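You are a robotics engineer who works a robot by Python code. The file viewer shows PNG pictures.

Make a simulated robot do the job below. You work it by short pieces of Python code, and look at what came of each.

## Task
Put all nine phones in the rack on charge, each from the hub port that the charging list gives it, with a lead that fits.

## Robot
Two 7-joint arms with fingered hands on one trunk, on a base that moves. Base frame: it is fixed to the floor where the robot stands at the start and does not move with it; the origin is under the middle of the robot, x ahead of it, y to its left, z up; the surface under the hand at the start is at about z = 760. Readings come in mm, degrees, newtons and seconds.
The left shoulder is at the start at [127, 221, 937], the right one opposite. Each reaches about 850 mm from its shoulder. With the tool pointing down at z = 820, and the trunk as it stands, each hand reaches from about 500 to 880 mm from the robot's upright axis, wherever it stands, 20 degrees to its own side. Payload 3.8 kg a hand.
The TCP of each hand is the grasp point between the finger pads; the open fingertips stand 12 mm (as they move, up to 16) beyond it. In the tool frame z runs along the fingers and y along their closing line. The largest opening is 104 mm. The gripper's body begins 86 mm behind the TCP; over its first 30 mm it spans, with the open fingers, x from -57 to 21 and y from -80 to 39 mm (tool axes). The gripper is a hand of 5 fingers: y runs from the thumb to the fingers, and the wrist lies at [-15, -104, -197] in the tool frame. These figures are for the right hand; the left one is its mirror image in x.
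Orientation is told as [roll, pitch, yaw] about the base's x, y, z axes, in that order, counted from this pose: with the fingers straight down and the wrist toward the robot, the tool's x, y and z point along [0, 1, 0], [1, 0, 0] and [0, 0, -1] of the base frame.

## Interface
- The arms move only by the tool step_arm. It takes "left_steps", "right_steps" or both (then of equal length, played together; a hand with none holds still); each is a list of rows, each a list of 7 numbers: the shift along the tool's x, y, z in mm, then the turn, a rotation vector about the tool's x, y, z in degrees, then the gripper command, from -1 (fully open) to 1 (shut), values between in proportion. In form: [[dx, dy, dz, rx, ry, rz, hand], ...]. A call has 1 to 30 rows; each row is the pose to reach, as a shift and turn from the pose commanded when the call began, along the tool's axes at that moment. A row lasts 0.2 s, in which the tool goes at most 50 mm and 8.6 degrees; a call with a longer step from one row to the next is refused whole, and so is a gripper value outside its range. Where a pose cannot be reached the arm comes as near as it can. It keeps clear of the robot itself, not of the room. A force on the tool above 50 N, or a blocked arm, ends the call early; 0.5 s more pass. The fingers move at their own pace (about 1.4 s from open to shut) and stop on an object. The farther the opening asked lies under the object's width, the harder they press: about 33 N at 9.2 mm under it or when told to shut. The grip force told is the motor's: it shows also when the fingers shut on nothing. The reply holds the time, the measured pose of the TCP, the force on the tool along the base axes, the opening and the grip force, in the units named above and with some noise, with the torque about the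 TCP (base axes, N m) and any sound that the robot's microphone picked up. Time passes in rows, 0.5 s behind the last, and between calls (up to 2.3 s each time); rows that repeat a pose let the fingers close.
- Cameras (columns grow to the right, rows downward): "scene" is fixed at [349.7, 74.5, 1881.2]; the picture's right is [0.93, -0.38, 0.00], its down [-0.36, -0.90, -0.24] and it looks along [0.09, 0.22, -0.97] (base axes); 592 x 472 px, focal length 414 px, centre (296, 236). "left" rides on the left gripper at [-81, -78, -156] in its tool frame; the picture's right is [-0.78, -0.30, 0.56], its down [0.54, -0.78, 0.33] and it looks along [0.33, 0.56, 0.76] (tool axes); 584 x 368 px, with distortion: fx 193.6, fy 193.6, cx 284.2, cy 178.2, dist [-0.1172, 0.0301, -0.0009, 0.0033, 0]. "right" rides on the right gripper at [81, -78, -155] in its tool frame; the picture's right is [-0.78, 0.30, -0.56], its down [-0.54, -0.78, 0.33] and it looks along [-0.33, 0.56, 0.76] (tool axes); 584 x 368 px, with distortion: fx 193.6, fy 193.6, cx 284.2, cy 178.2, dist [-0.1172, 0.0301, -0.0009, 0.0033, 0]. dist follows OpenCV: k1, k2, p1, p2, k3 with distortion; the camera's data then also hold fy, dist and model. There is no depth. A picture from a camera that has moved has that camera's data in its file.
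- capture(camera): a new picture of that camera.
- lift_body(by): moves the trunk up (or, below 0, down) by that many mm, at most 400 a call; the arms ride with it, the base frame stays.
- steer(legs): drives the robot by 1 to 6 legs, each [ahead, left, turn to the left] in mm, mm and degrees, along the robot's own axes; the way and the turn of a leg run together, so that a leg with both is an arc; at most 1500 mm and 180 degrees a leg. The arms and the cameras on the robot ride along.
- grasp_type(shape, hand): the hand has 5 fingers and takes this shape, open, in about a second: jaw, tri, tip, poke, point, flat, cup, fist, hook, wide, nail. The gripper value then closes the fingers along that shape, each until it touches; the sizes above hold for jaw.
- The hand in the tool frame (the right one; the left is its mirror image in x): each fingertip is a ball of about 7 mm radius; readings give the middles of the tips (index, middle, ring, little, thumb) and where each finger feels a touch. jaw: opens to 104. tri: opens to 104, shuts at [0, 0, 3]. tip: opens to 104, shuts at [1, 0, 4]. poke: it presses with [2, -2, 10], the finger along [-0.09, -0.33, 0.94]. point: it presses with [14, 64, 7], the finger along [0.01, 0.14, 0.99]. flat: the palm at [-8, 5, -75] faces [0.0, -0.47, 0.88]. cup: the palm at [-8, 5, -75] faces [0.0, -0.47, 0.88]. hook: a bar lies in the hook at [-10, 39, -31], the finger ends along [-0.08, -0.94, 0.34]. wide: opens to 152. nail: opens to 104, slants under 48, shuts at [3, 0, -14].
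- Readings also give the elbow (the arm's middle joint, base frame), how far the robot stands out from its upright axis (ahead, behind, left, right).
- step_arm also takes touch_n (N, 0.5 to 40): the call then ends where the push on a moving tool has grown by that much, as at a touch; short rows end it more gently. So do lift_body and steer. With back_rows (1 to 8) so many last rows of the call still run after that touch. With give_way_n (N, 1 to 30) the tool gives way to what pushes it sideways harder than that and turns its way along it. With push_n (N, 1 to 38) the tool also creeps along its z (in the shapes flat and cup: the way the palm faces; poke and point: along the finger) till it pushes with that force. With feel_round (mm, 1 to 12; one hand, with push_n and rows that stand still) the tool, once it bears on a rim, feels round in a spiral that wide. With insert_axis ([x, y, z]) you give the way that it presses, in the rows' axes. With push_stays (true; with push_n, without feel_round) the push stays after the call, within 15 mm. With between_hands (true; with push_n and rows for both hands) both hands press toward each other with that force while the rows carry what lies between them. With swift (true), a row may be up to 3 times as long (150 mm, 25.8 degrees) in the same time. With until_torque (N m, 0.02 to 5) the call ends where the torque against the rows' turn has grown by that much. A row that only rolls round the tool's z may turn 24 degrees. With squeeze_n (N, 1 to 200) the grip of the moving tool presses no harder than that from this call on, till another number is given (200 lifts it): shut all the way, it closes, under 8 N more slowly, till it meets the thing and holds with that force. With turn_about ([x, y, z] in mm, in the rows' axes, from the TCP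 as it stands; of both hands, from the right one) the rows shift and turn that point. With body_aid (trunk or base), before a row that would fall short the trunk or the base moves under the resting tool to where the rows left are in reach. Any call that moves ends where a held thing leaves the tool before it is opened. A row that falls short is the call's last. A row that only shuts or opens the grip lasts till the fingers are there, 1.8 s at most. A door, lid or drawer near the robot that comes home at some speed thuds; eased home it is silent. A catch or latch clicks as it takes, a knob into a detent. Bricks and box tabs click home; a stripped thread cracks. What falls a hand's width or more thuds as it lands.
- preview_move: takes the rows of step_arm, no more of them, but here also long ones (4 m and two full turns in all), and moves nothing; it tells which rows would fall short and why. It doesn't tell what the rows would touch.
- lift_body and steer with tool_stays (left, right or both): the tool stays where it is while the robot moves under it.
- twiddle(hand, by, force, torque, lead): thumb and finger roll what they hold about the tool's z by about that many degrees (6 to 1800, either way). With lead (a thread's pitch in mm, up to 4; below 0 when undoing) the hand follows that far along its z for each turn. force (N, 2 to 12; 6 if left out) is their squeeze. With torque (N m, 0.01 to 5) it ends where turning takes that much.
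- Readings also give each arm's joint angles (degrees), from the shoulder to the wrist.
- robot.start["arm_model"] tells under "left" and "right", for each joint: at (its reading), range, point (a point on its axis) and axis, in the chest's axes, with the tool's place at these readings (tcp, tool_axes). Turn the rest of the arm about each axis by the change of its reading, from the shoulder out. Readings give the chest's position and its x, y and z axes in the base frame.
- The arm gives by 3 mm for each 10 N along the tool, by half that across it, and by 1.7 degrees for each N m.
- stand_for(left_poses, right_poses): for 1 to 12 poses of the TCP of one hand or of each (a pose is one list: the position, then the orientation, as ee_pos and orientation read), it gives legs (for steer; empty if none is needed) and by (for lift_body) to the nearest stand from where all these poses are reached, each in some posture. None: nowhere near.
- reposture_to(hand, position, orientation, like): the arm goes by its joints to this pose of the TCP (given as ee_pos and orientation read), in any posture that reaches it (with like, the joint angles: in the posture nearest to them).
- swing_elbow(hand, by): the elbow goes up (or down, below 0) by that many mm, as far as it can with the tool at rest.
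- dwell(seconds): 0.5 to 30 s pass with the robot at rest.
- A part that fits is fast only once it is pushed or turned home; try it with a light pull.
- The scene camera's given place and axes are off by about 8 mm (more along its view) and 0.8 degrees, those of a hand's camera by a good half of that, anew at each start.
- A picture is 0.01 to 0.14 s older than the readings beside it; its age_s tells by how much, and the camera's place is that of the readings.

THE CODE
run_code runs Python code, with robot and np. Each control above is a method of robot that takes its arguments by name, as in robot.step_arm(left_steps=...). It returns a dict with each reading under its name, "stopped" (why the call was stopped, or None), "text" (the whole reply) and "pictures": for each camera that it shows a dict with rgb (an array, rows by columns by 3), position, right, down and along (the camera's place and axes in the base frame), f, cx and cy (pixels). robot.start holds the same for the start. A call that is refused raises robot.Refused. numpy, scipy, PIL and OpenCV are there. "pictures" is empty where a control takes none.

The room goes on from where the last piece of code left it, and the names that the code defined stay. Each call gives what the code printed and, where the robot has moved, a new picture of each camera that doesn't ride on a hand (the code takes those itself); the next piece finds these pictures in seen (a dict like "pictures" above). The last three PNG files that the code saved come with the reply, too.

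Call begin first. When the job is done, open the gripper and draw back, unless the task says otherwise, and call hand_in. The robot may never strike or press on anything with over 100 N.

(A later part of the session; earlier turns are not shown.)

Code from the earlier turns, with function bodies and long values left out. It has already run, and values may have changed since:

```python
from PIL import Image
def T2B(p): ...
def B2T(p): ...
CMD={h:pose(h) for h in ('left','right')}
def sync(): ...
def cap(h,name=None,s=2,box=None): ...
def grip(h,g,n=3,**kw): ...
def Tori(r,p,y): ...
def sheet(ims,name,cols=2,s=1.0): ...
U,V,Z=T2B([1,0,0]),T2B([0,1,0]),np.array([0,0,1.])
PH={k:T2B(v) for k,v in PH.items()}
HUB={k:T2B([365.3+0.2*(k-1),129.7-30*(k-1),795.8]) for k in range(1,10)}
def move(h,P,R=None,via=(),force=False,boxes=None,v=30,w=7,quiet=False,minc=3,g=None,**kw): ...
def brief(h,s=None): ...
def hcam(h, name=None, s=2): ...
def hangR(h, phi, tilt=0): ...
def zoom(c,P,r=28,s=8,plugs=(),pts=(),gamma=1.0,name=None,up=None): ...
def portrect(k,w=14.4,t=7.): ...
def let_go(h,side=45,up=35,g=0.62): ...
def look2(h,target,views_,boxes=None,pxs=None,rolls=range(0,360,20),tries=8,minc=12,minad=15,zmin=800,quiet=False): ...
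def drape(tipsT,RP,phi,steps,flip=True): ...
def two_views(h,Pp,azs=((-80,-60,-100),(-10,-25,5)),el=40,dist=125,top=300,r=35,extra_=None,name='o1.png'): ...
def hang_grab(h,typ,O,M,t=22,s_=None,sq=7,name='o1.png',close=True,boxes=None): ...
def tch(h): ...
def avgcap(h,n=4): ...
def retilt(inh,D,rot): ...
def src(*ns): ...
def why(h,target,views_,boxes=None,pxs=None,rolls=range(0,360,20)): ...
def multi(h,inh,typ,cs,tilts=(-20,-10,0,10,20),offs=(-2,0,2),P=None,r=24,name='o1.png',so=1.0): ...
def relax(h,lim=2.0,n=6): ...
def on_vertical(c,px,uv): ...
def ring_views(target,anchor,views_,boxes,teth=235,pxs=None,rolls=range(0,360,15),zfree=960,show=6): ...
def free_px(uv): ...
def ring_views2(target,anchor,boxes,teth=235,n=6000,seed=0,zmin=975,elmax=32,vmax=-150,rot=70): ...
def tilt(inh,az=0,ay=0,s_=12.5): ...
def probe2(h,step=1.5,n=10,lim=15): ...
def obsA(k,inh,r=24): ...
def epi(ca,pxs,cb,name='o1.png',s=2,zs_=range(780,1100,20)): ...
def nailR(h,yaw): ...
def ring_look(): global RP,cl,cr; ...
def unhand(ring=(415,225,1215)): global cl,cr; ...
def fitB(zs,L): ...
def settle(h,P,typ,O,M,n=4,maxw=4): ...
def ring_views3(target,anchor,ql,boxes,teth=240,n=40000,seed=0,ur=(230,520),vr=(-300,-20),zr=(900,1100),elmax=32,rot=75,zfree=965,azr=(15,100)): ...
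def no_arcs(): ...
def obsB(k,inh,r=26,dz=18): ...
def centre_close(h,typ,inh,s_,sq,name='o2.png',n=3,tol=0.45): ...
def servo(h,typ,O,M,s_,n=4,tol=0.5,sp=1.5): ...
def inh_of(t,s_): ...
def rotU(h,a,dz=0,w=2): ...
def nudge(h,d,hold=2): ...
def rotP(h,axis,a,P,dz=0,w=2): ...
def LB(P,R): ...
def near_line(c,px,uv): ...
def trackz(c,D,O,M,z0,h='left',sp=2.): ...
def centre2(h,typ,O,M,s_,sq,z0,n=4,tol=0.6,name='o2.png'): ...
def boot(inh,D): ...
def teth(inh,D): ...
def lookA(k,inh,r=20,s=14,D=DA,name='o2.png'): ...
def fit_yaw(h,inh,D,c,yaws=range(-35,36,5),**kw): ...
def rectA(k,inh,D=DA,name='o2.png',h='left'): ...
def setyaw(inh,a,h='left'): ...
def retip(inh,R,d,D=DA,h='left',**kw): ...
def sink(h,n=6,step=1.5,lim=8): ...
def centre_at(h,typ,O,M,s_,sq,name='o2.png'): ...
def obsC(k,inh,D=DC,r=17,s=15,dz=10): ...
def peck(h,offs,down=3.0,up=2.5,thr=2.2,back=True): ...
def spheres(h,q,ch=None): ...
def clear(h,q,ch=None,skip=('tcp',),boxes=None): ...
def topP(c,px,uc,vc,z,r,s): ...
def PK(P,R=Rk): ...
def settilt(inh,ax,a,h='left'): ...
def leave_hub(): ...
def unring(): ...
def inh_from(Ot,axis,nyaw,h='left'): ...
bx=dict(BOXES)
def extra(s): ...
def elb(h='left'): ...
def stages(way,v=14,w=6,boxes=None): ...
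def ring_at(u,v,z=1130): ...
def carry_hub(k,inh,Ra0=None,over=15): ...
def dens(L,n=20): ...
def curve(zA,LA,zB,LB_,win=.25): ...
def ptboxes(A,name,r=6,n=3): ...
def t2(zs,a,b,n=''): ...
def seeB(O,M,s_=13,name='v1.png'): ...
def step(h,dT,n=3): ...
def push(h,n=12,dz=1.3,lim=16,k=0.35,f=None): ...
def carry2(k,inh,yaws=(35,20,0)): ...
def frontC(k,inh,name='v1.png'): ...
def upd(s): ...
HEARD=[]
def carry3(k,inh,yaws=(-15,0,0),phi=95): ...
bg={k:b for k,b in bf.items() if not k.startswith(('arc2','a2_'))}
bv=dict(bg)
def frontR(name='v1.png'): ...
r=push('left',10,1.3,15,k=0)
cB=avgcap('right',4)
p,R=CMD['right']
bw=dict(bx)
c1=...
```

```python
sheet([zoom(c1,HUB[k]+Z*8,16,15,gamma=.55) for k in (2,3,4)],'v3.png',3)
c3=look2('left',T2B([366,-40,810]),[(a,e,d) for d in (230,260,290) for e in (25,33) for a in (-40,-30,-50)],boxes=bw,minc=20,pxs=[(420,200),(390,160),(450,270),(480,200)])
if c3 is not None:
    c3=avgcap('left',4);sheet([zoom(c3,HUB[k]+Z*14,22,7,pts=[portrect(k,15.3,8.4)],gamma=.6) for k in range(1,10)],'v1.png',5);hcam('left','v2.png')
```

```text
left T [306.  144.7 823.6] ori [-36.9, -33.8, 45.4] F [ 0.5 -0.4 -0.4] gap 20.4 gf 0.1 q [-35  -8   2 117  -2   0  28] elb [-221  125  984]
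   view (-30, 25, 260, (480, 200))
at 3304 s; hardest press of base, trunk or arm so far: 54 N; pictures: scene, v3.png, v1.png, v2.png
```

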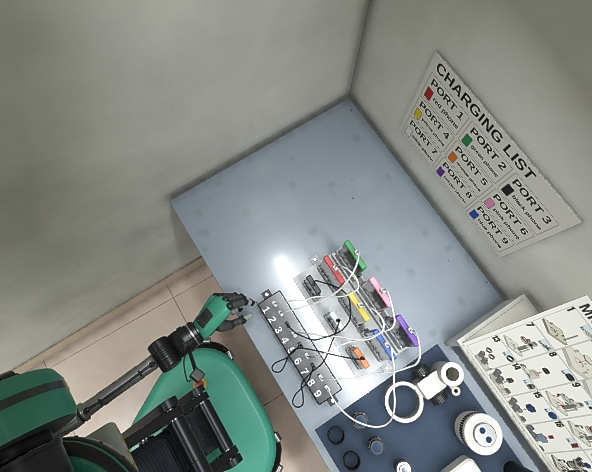

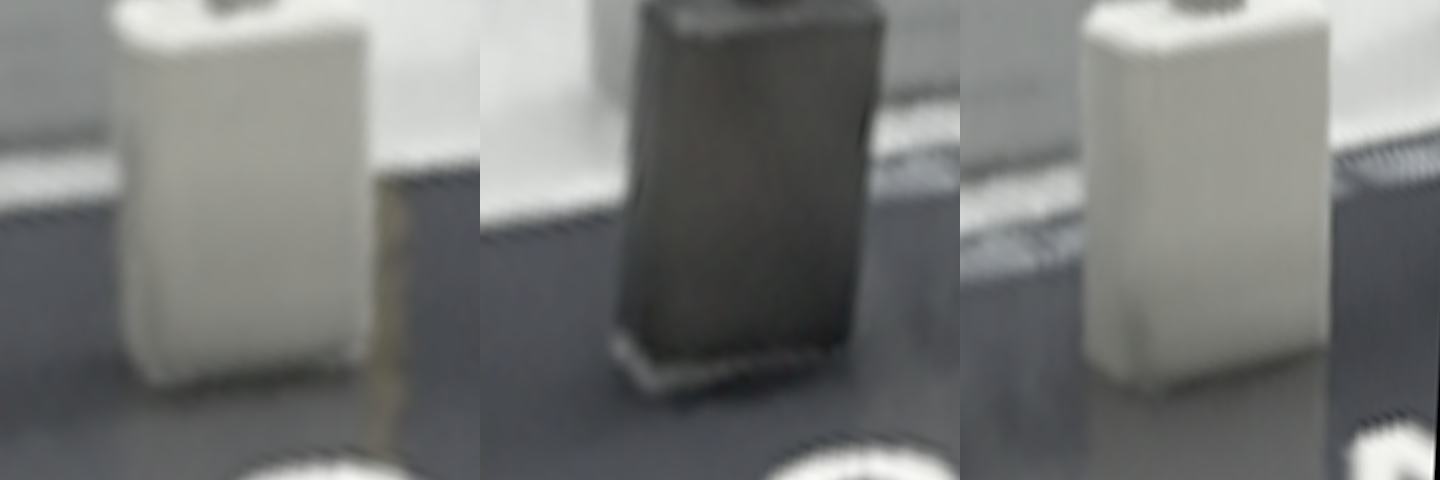

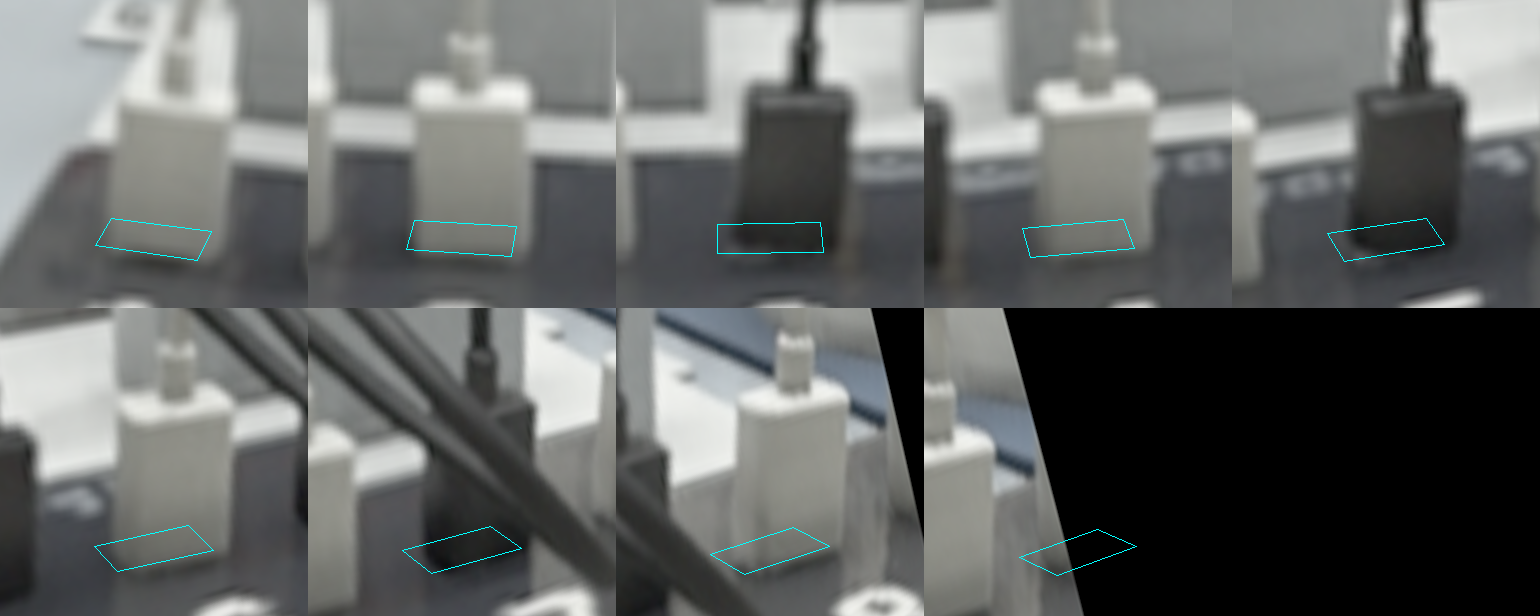

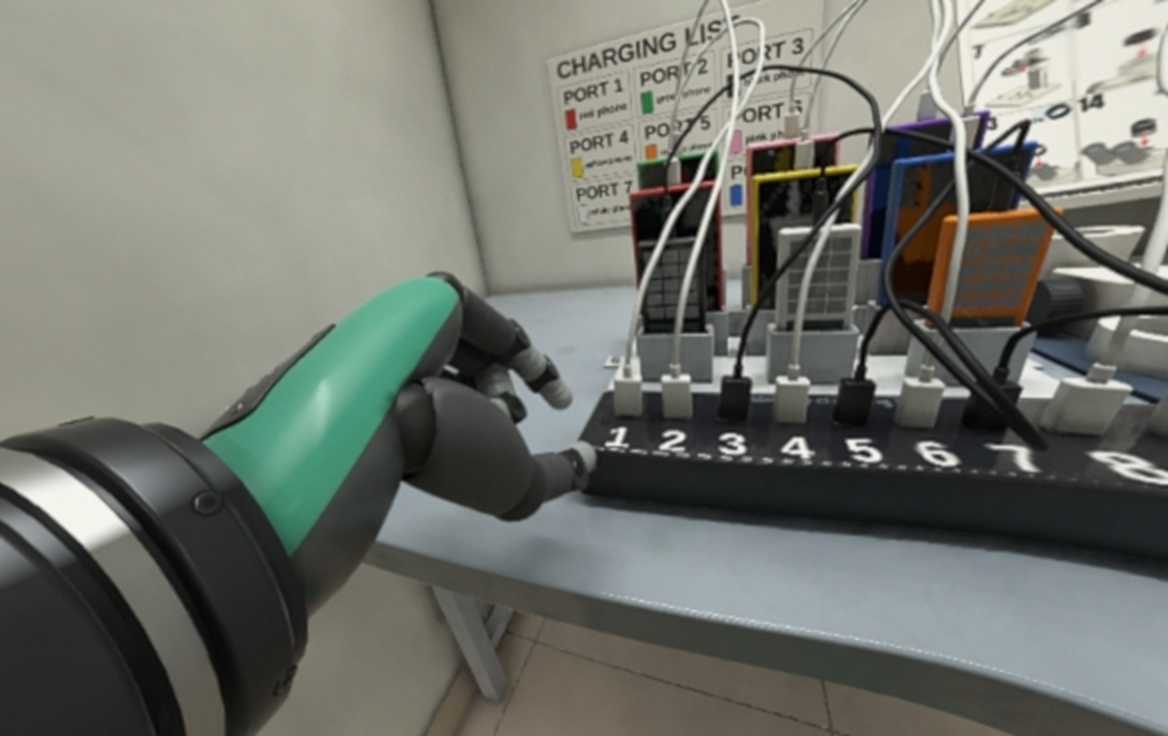

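```python
p,R=CMD['left']
s=move('left',T2B([330,290,1000]),Tori(-10,-25,0),via=[(p+V*70+Z*50-U*5,R)],boxes=bw)
c4=look2('right',T2B([450,-95,880]),[(a,e,d) for d in (280,320,360) for e in (22,30) for a in (35,50,20)],boxes=bw,minc=30,pxs=[(160,200),(100,200),(200,120),(100,100)])
if c4 is not None:
    c4=avgcap('right',4);sheet([zoom(c4,P+Z*14,22,8,gamma=.7) for P in (HUB[7],HUB[8],HUB[9],PH['orange'],PH['blue'],PH['purple'])],'v1.png',3);hcam('right','v2.png')
```

```text
left T [332.3 288.4 998.5] ori [-9.6, -24.8, 10.4] F [ 0.  -0.3 -0.2] gap 20.4 gf 0.0 q [-52  59  44 134  46 -30  33] elb [-160  424 1133]
right T [ 398.9 -293.5  871.8] ori [44.3, -29.1, -24.1] F [-0.5 -0.   0. ] gap 51.7 gf 0.0 q [ -8  51 -26 114 -50 -35 134] elb [ -79 -497 1032]
   view (35, 22, 280, (100, 200))
at 3310 s; hardest press of base, trunk or arm so far: 54 N; pictures: scene, v1.png, v2.png
```

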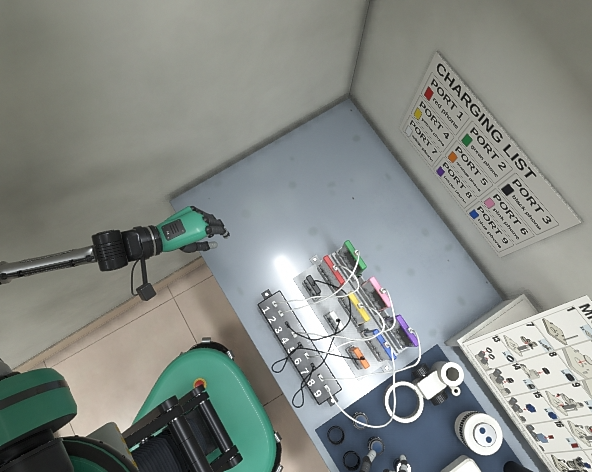

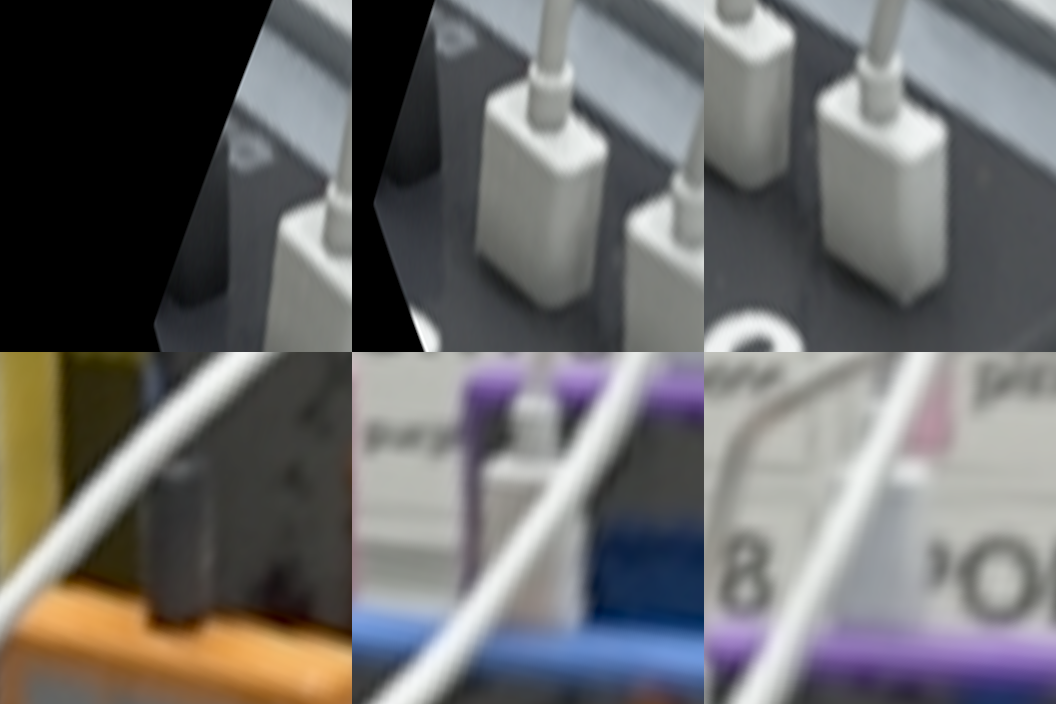

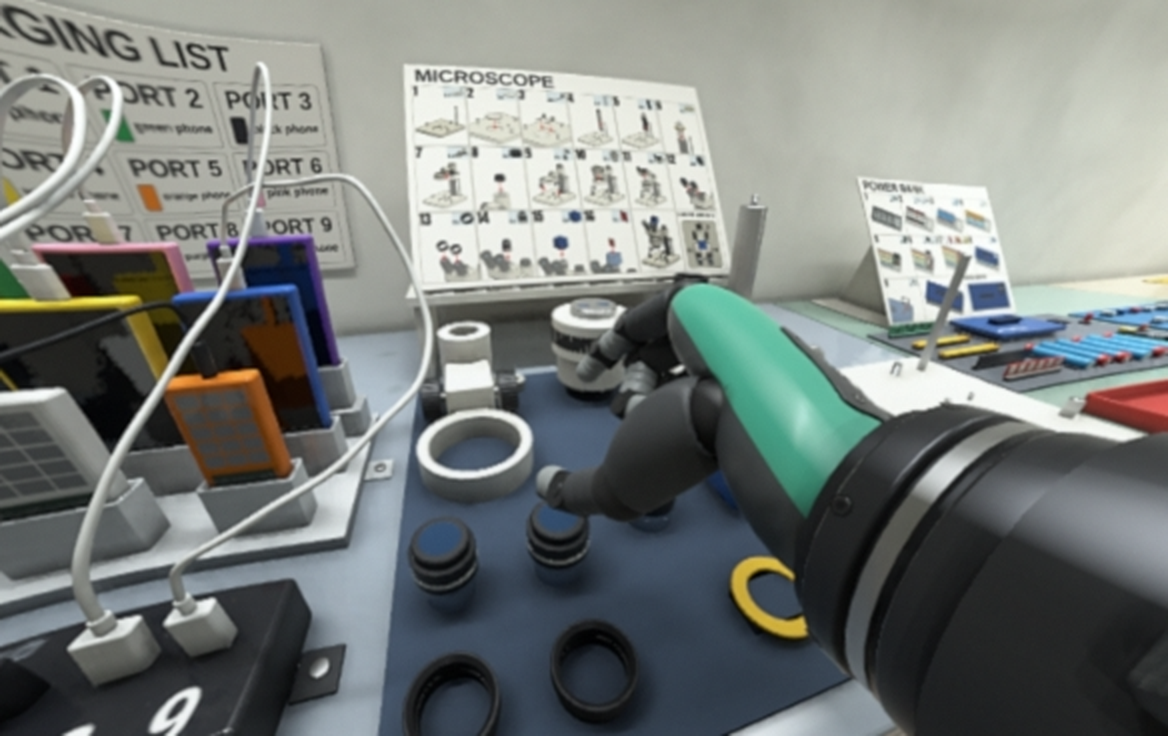

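```python
p,R=CMD['right'];s=move('right',p+Z*200,R,boxes=bw,v=20)
s=move('right',T2B([330,-360,1180]),Tori(0,-40,0),boxes=bw)
s=move('left',T2B([340,300,1120]),Tori(0,-40,0),boxes=bw)
grip('right',-1.0,3);grip('left',-1.0,3)
s=upd(robot.dwell(seconds=5));print(s['text'][-600:])
cS=cap('scene');a=np.asarray(robot.start['pictures']['scene']['rgb']);b=np.asarray(cS['rgb'])
sheet([Image.fromarray(x[130:472,230:592].astype('uint8')).resize((724,684),Image.LANCZOS) for x in (a,b)],'v1.png')
zoom(cS,T2B([465,-10,920]),190,2.8,name='v2.png');brief('left');brief('right')
```

```text
right T [ 401.9 -293.7 1071.9] ori [44.4, -29.0, -24.2] F [0.2 0.1 0.1] gap 51.7 gf 0.1 q [ -1  78 -13 139  -7 -51 121] elb [ -43 -563 1158]
  NOT MOVED
  check 6 rows ikerr 29.4 margin 0 (99, 'ti-table') arm 437 q [ 163.  120. -137.  144.   51.  -59.   33.] | right hand would fall short: row 2, 3, 4, 5, 6 (row 2: joint 4 at its end (1 is at the shoulder); short by 11.0 mm and 3.0 degrees; the last pose is in reach with the trunk moved by -150.0 mm; with body_aid the robot looks for a place from which the rows are in reach)
  NOT MOVED
  check 5 rows ikerr 2.3 margin 0 (64, 'elbow-lwall') arm 416 q [-43.  53.  52. 144.  37. -38.  36.] | left hand would fall short: row 5 (row 5: joint 4 at its end (1 is at the shoulder); short by 6.0 mm and 1.0 degrees; the last pose is in reach with the trunk moved by 50.0 mm; with body_aid the robot looks for a place from which the rows are in reach)
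ripper_force: 0.2
right_shape: tip
right_fingertips: [[0.0, 58.9, 1.6], [-8.9, -3.8, -46.7], [-24.9, -6.8, -56.1], [-35.6, -7.6, -62.0], [0.4, -59.1, 2.0]]
right_joint angles: [-1.4, 77.6, -12.7, 139.1, -7.5, -50.8, 121.2]
right_elbow: [60.4, -561.8, 1157.9]
trunk travel left (down, up): [-302.0, 154.0]
robot x, y, heading: [-80.3, -70.7, 10.2]
stands out: [548.0, 391.0, 555.0, 579.0]
chest position: [-91.8, -74.7, 1231.7]
chest axes: [[0.9813, 0.1816, -0.0637], [-0.182, 0.9833, 0.0], [0.0626, 0.0116, 0.998]]
hardest press of base, trunk or arm so far: 54 N
stops so far: 3, the hardest at 55 N
left T [332.4 288.6 998.2] ori [-9.7, -25.0, 10.4] F [-0.   0.  -0.1] gap 97.6 gf 0.0 q [-51  59  43 134  46 -30  33] elb [-159  426 1133]
right T [ 401.9 -293.6 1071.5] ori [44.4, -29.0, -24.2] F [ 0. -0. -0.] gap 99.5 gf 0.2 q [ -1  78 -13 139  -8 -51 121] elb [ -43 -563 1158]
at 3329 s; hardest press of base, trunk or arm so far: 54 N; pictures: scene, v1.png, v2.png
```

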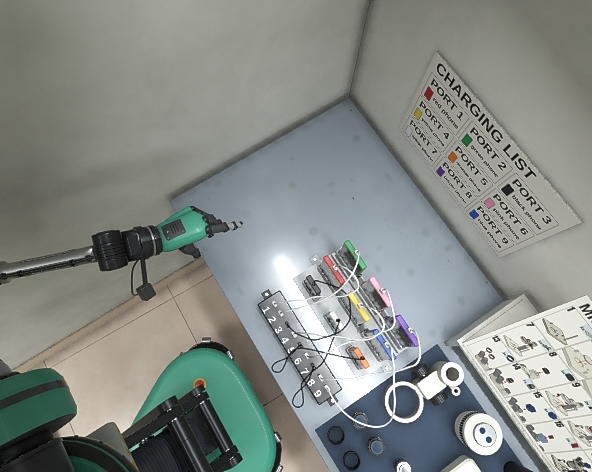

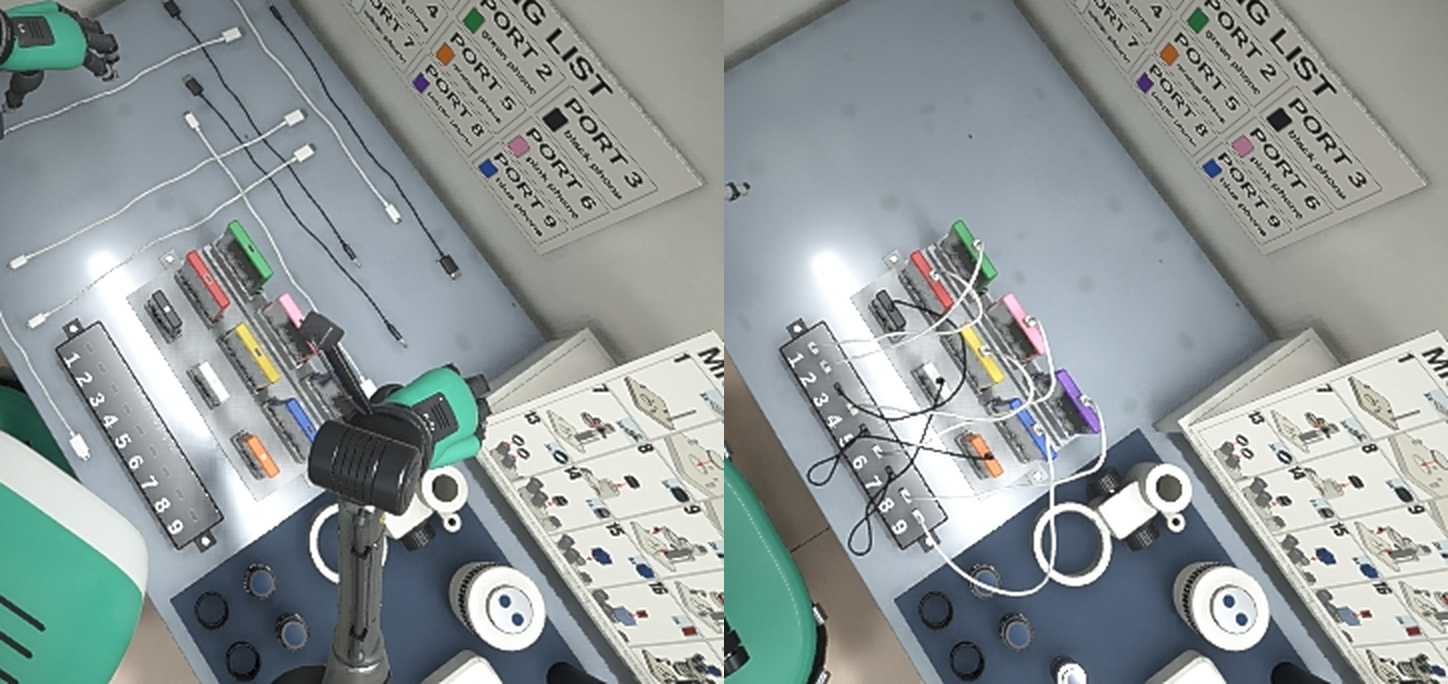

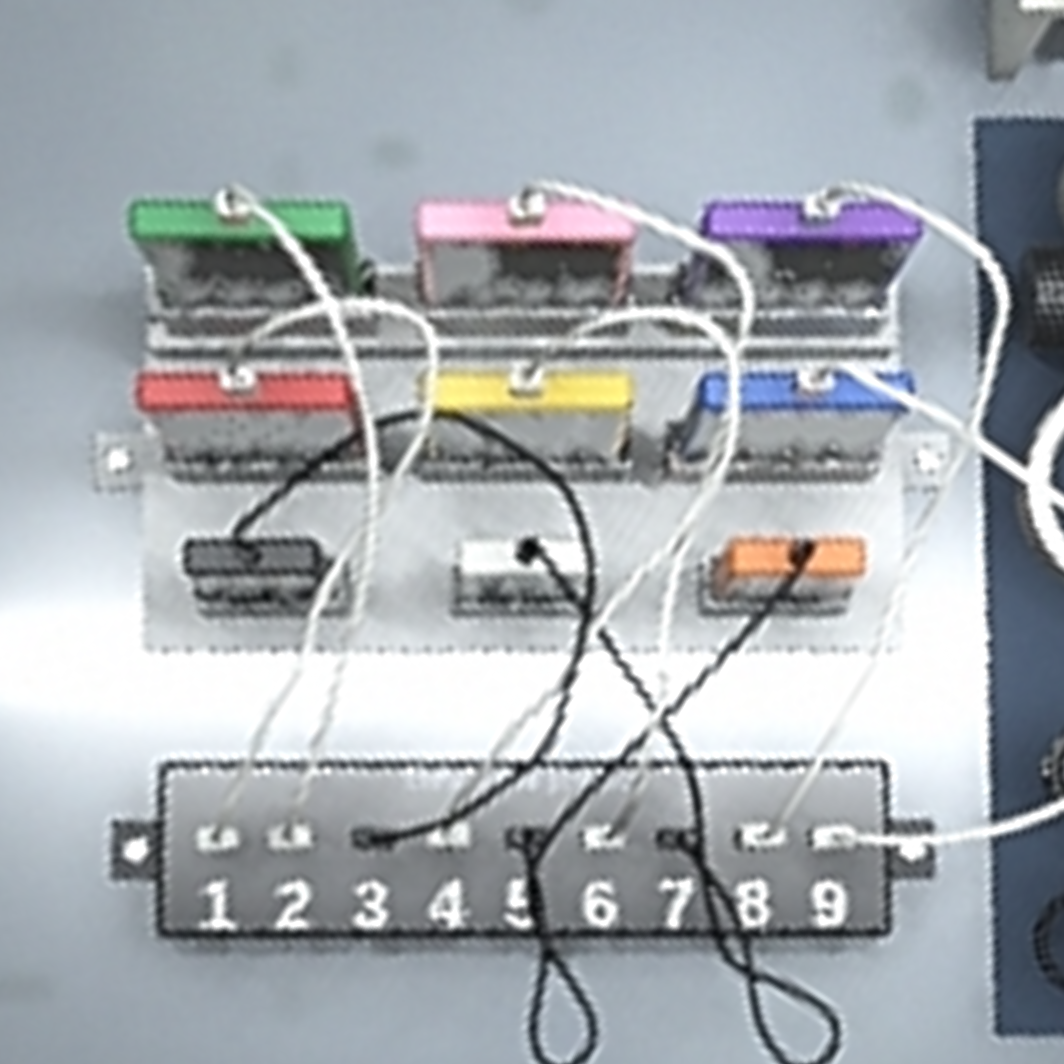

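```python
s=upd(robot.lift_body(by=110.));extra(s);sync()
s=upd(robot.dwell(seconds=3));brief('left');brief('right');print(elb(),HEARD)
cS=cap('scene');zoom(cS,T2B([465,-10,920]),190,2.2,name='v2.png')
```

```text
left T [ 330.   289.3 1107.6] ori [-9.7, -25.0, 10.6] F [ 0.1 -0.3  0.2] gap 97.6 gf 0.1 q [-33  46  31 132  50 -43  16] elb [-164  386 1167]
right T [ 399.4 -293.3 1182. ] ori [44.2, -29.4, -24.4] F [ 0.  -0.1 -0. ] gap 99.5 gf 0.1 q [ -7  37   0 136   4 -50  73] elb [ -83 -453 1103]
[-163.83386945  385.81689079 1166.9       ] [(None, 'heard: snap'), (None, 'heard: snap')]
at 3336 s; hardest press of base, trunk or arm so far: 54 N; pictures: scene, v2.png
```

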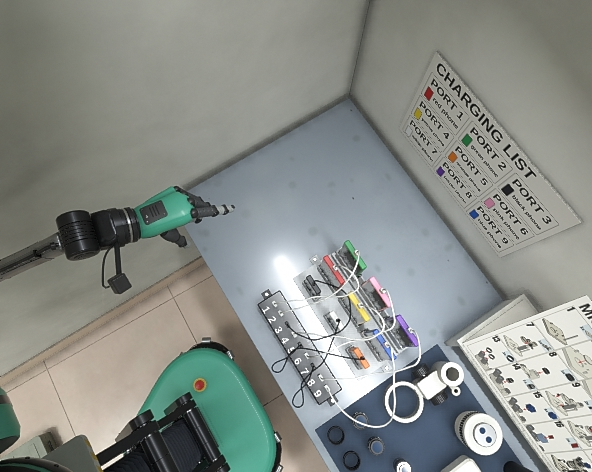

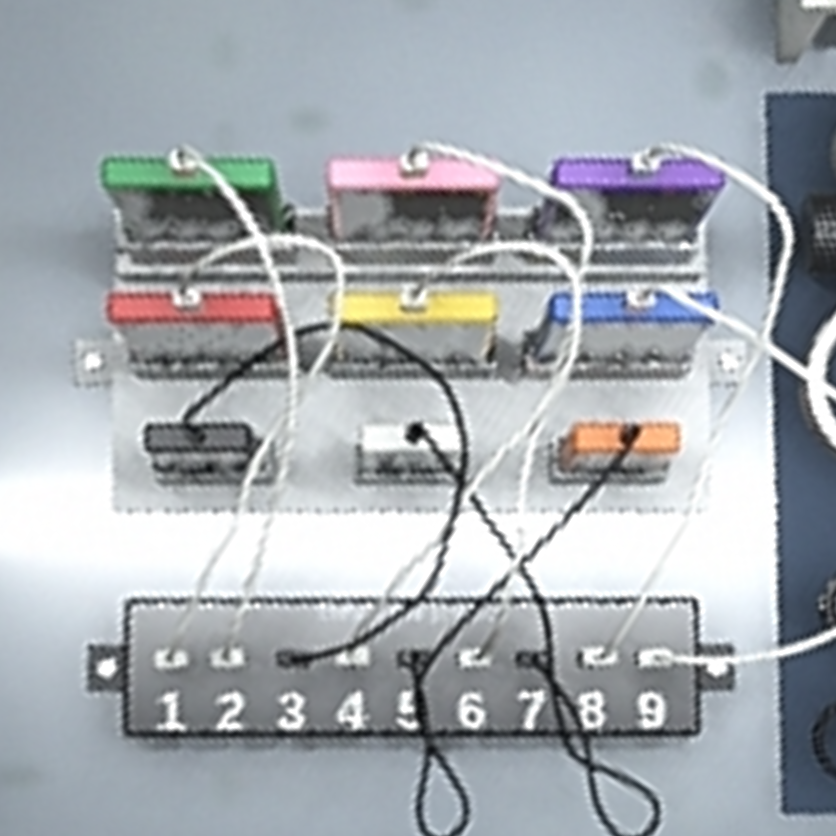

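Request:
hand_in()

```text
Handed in.
```

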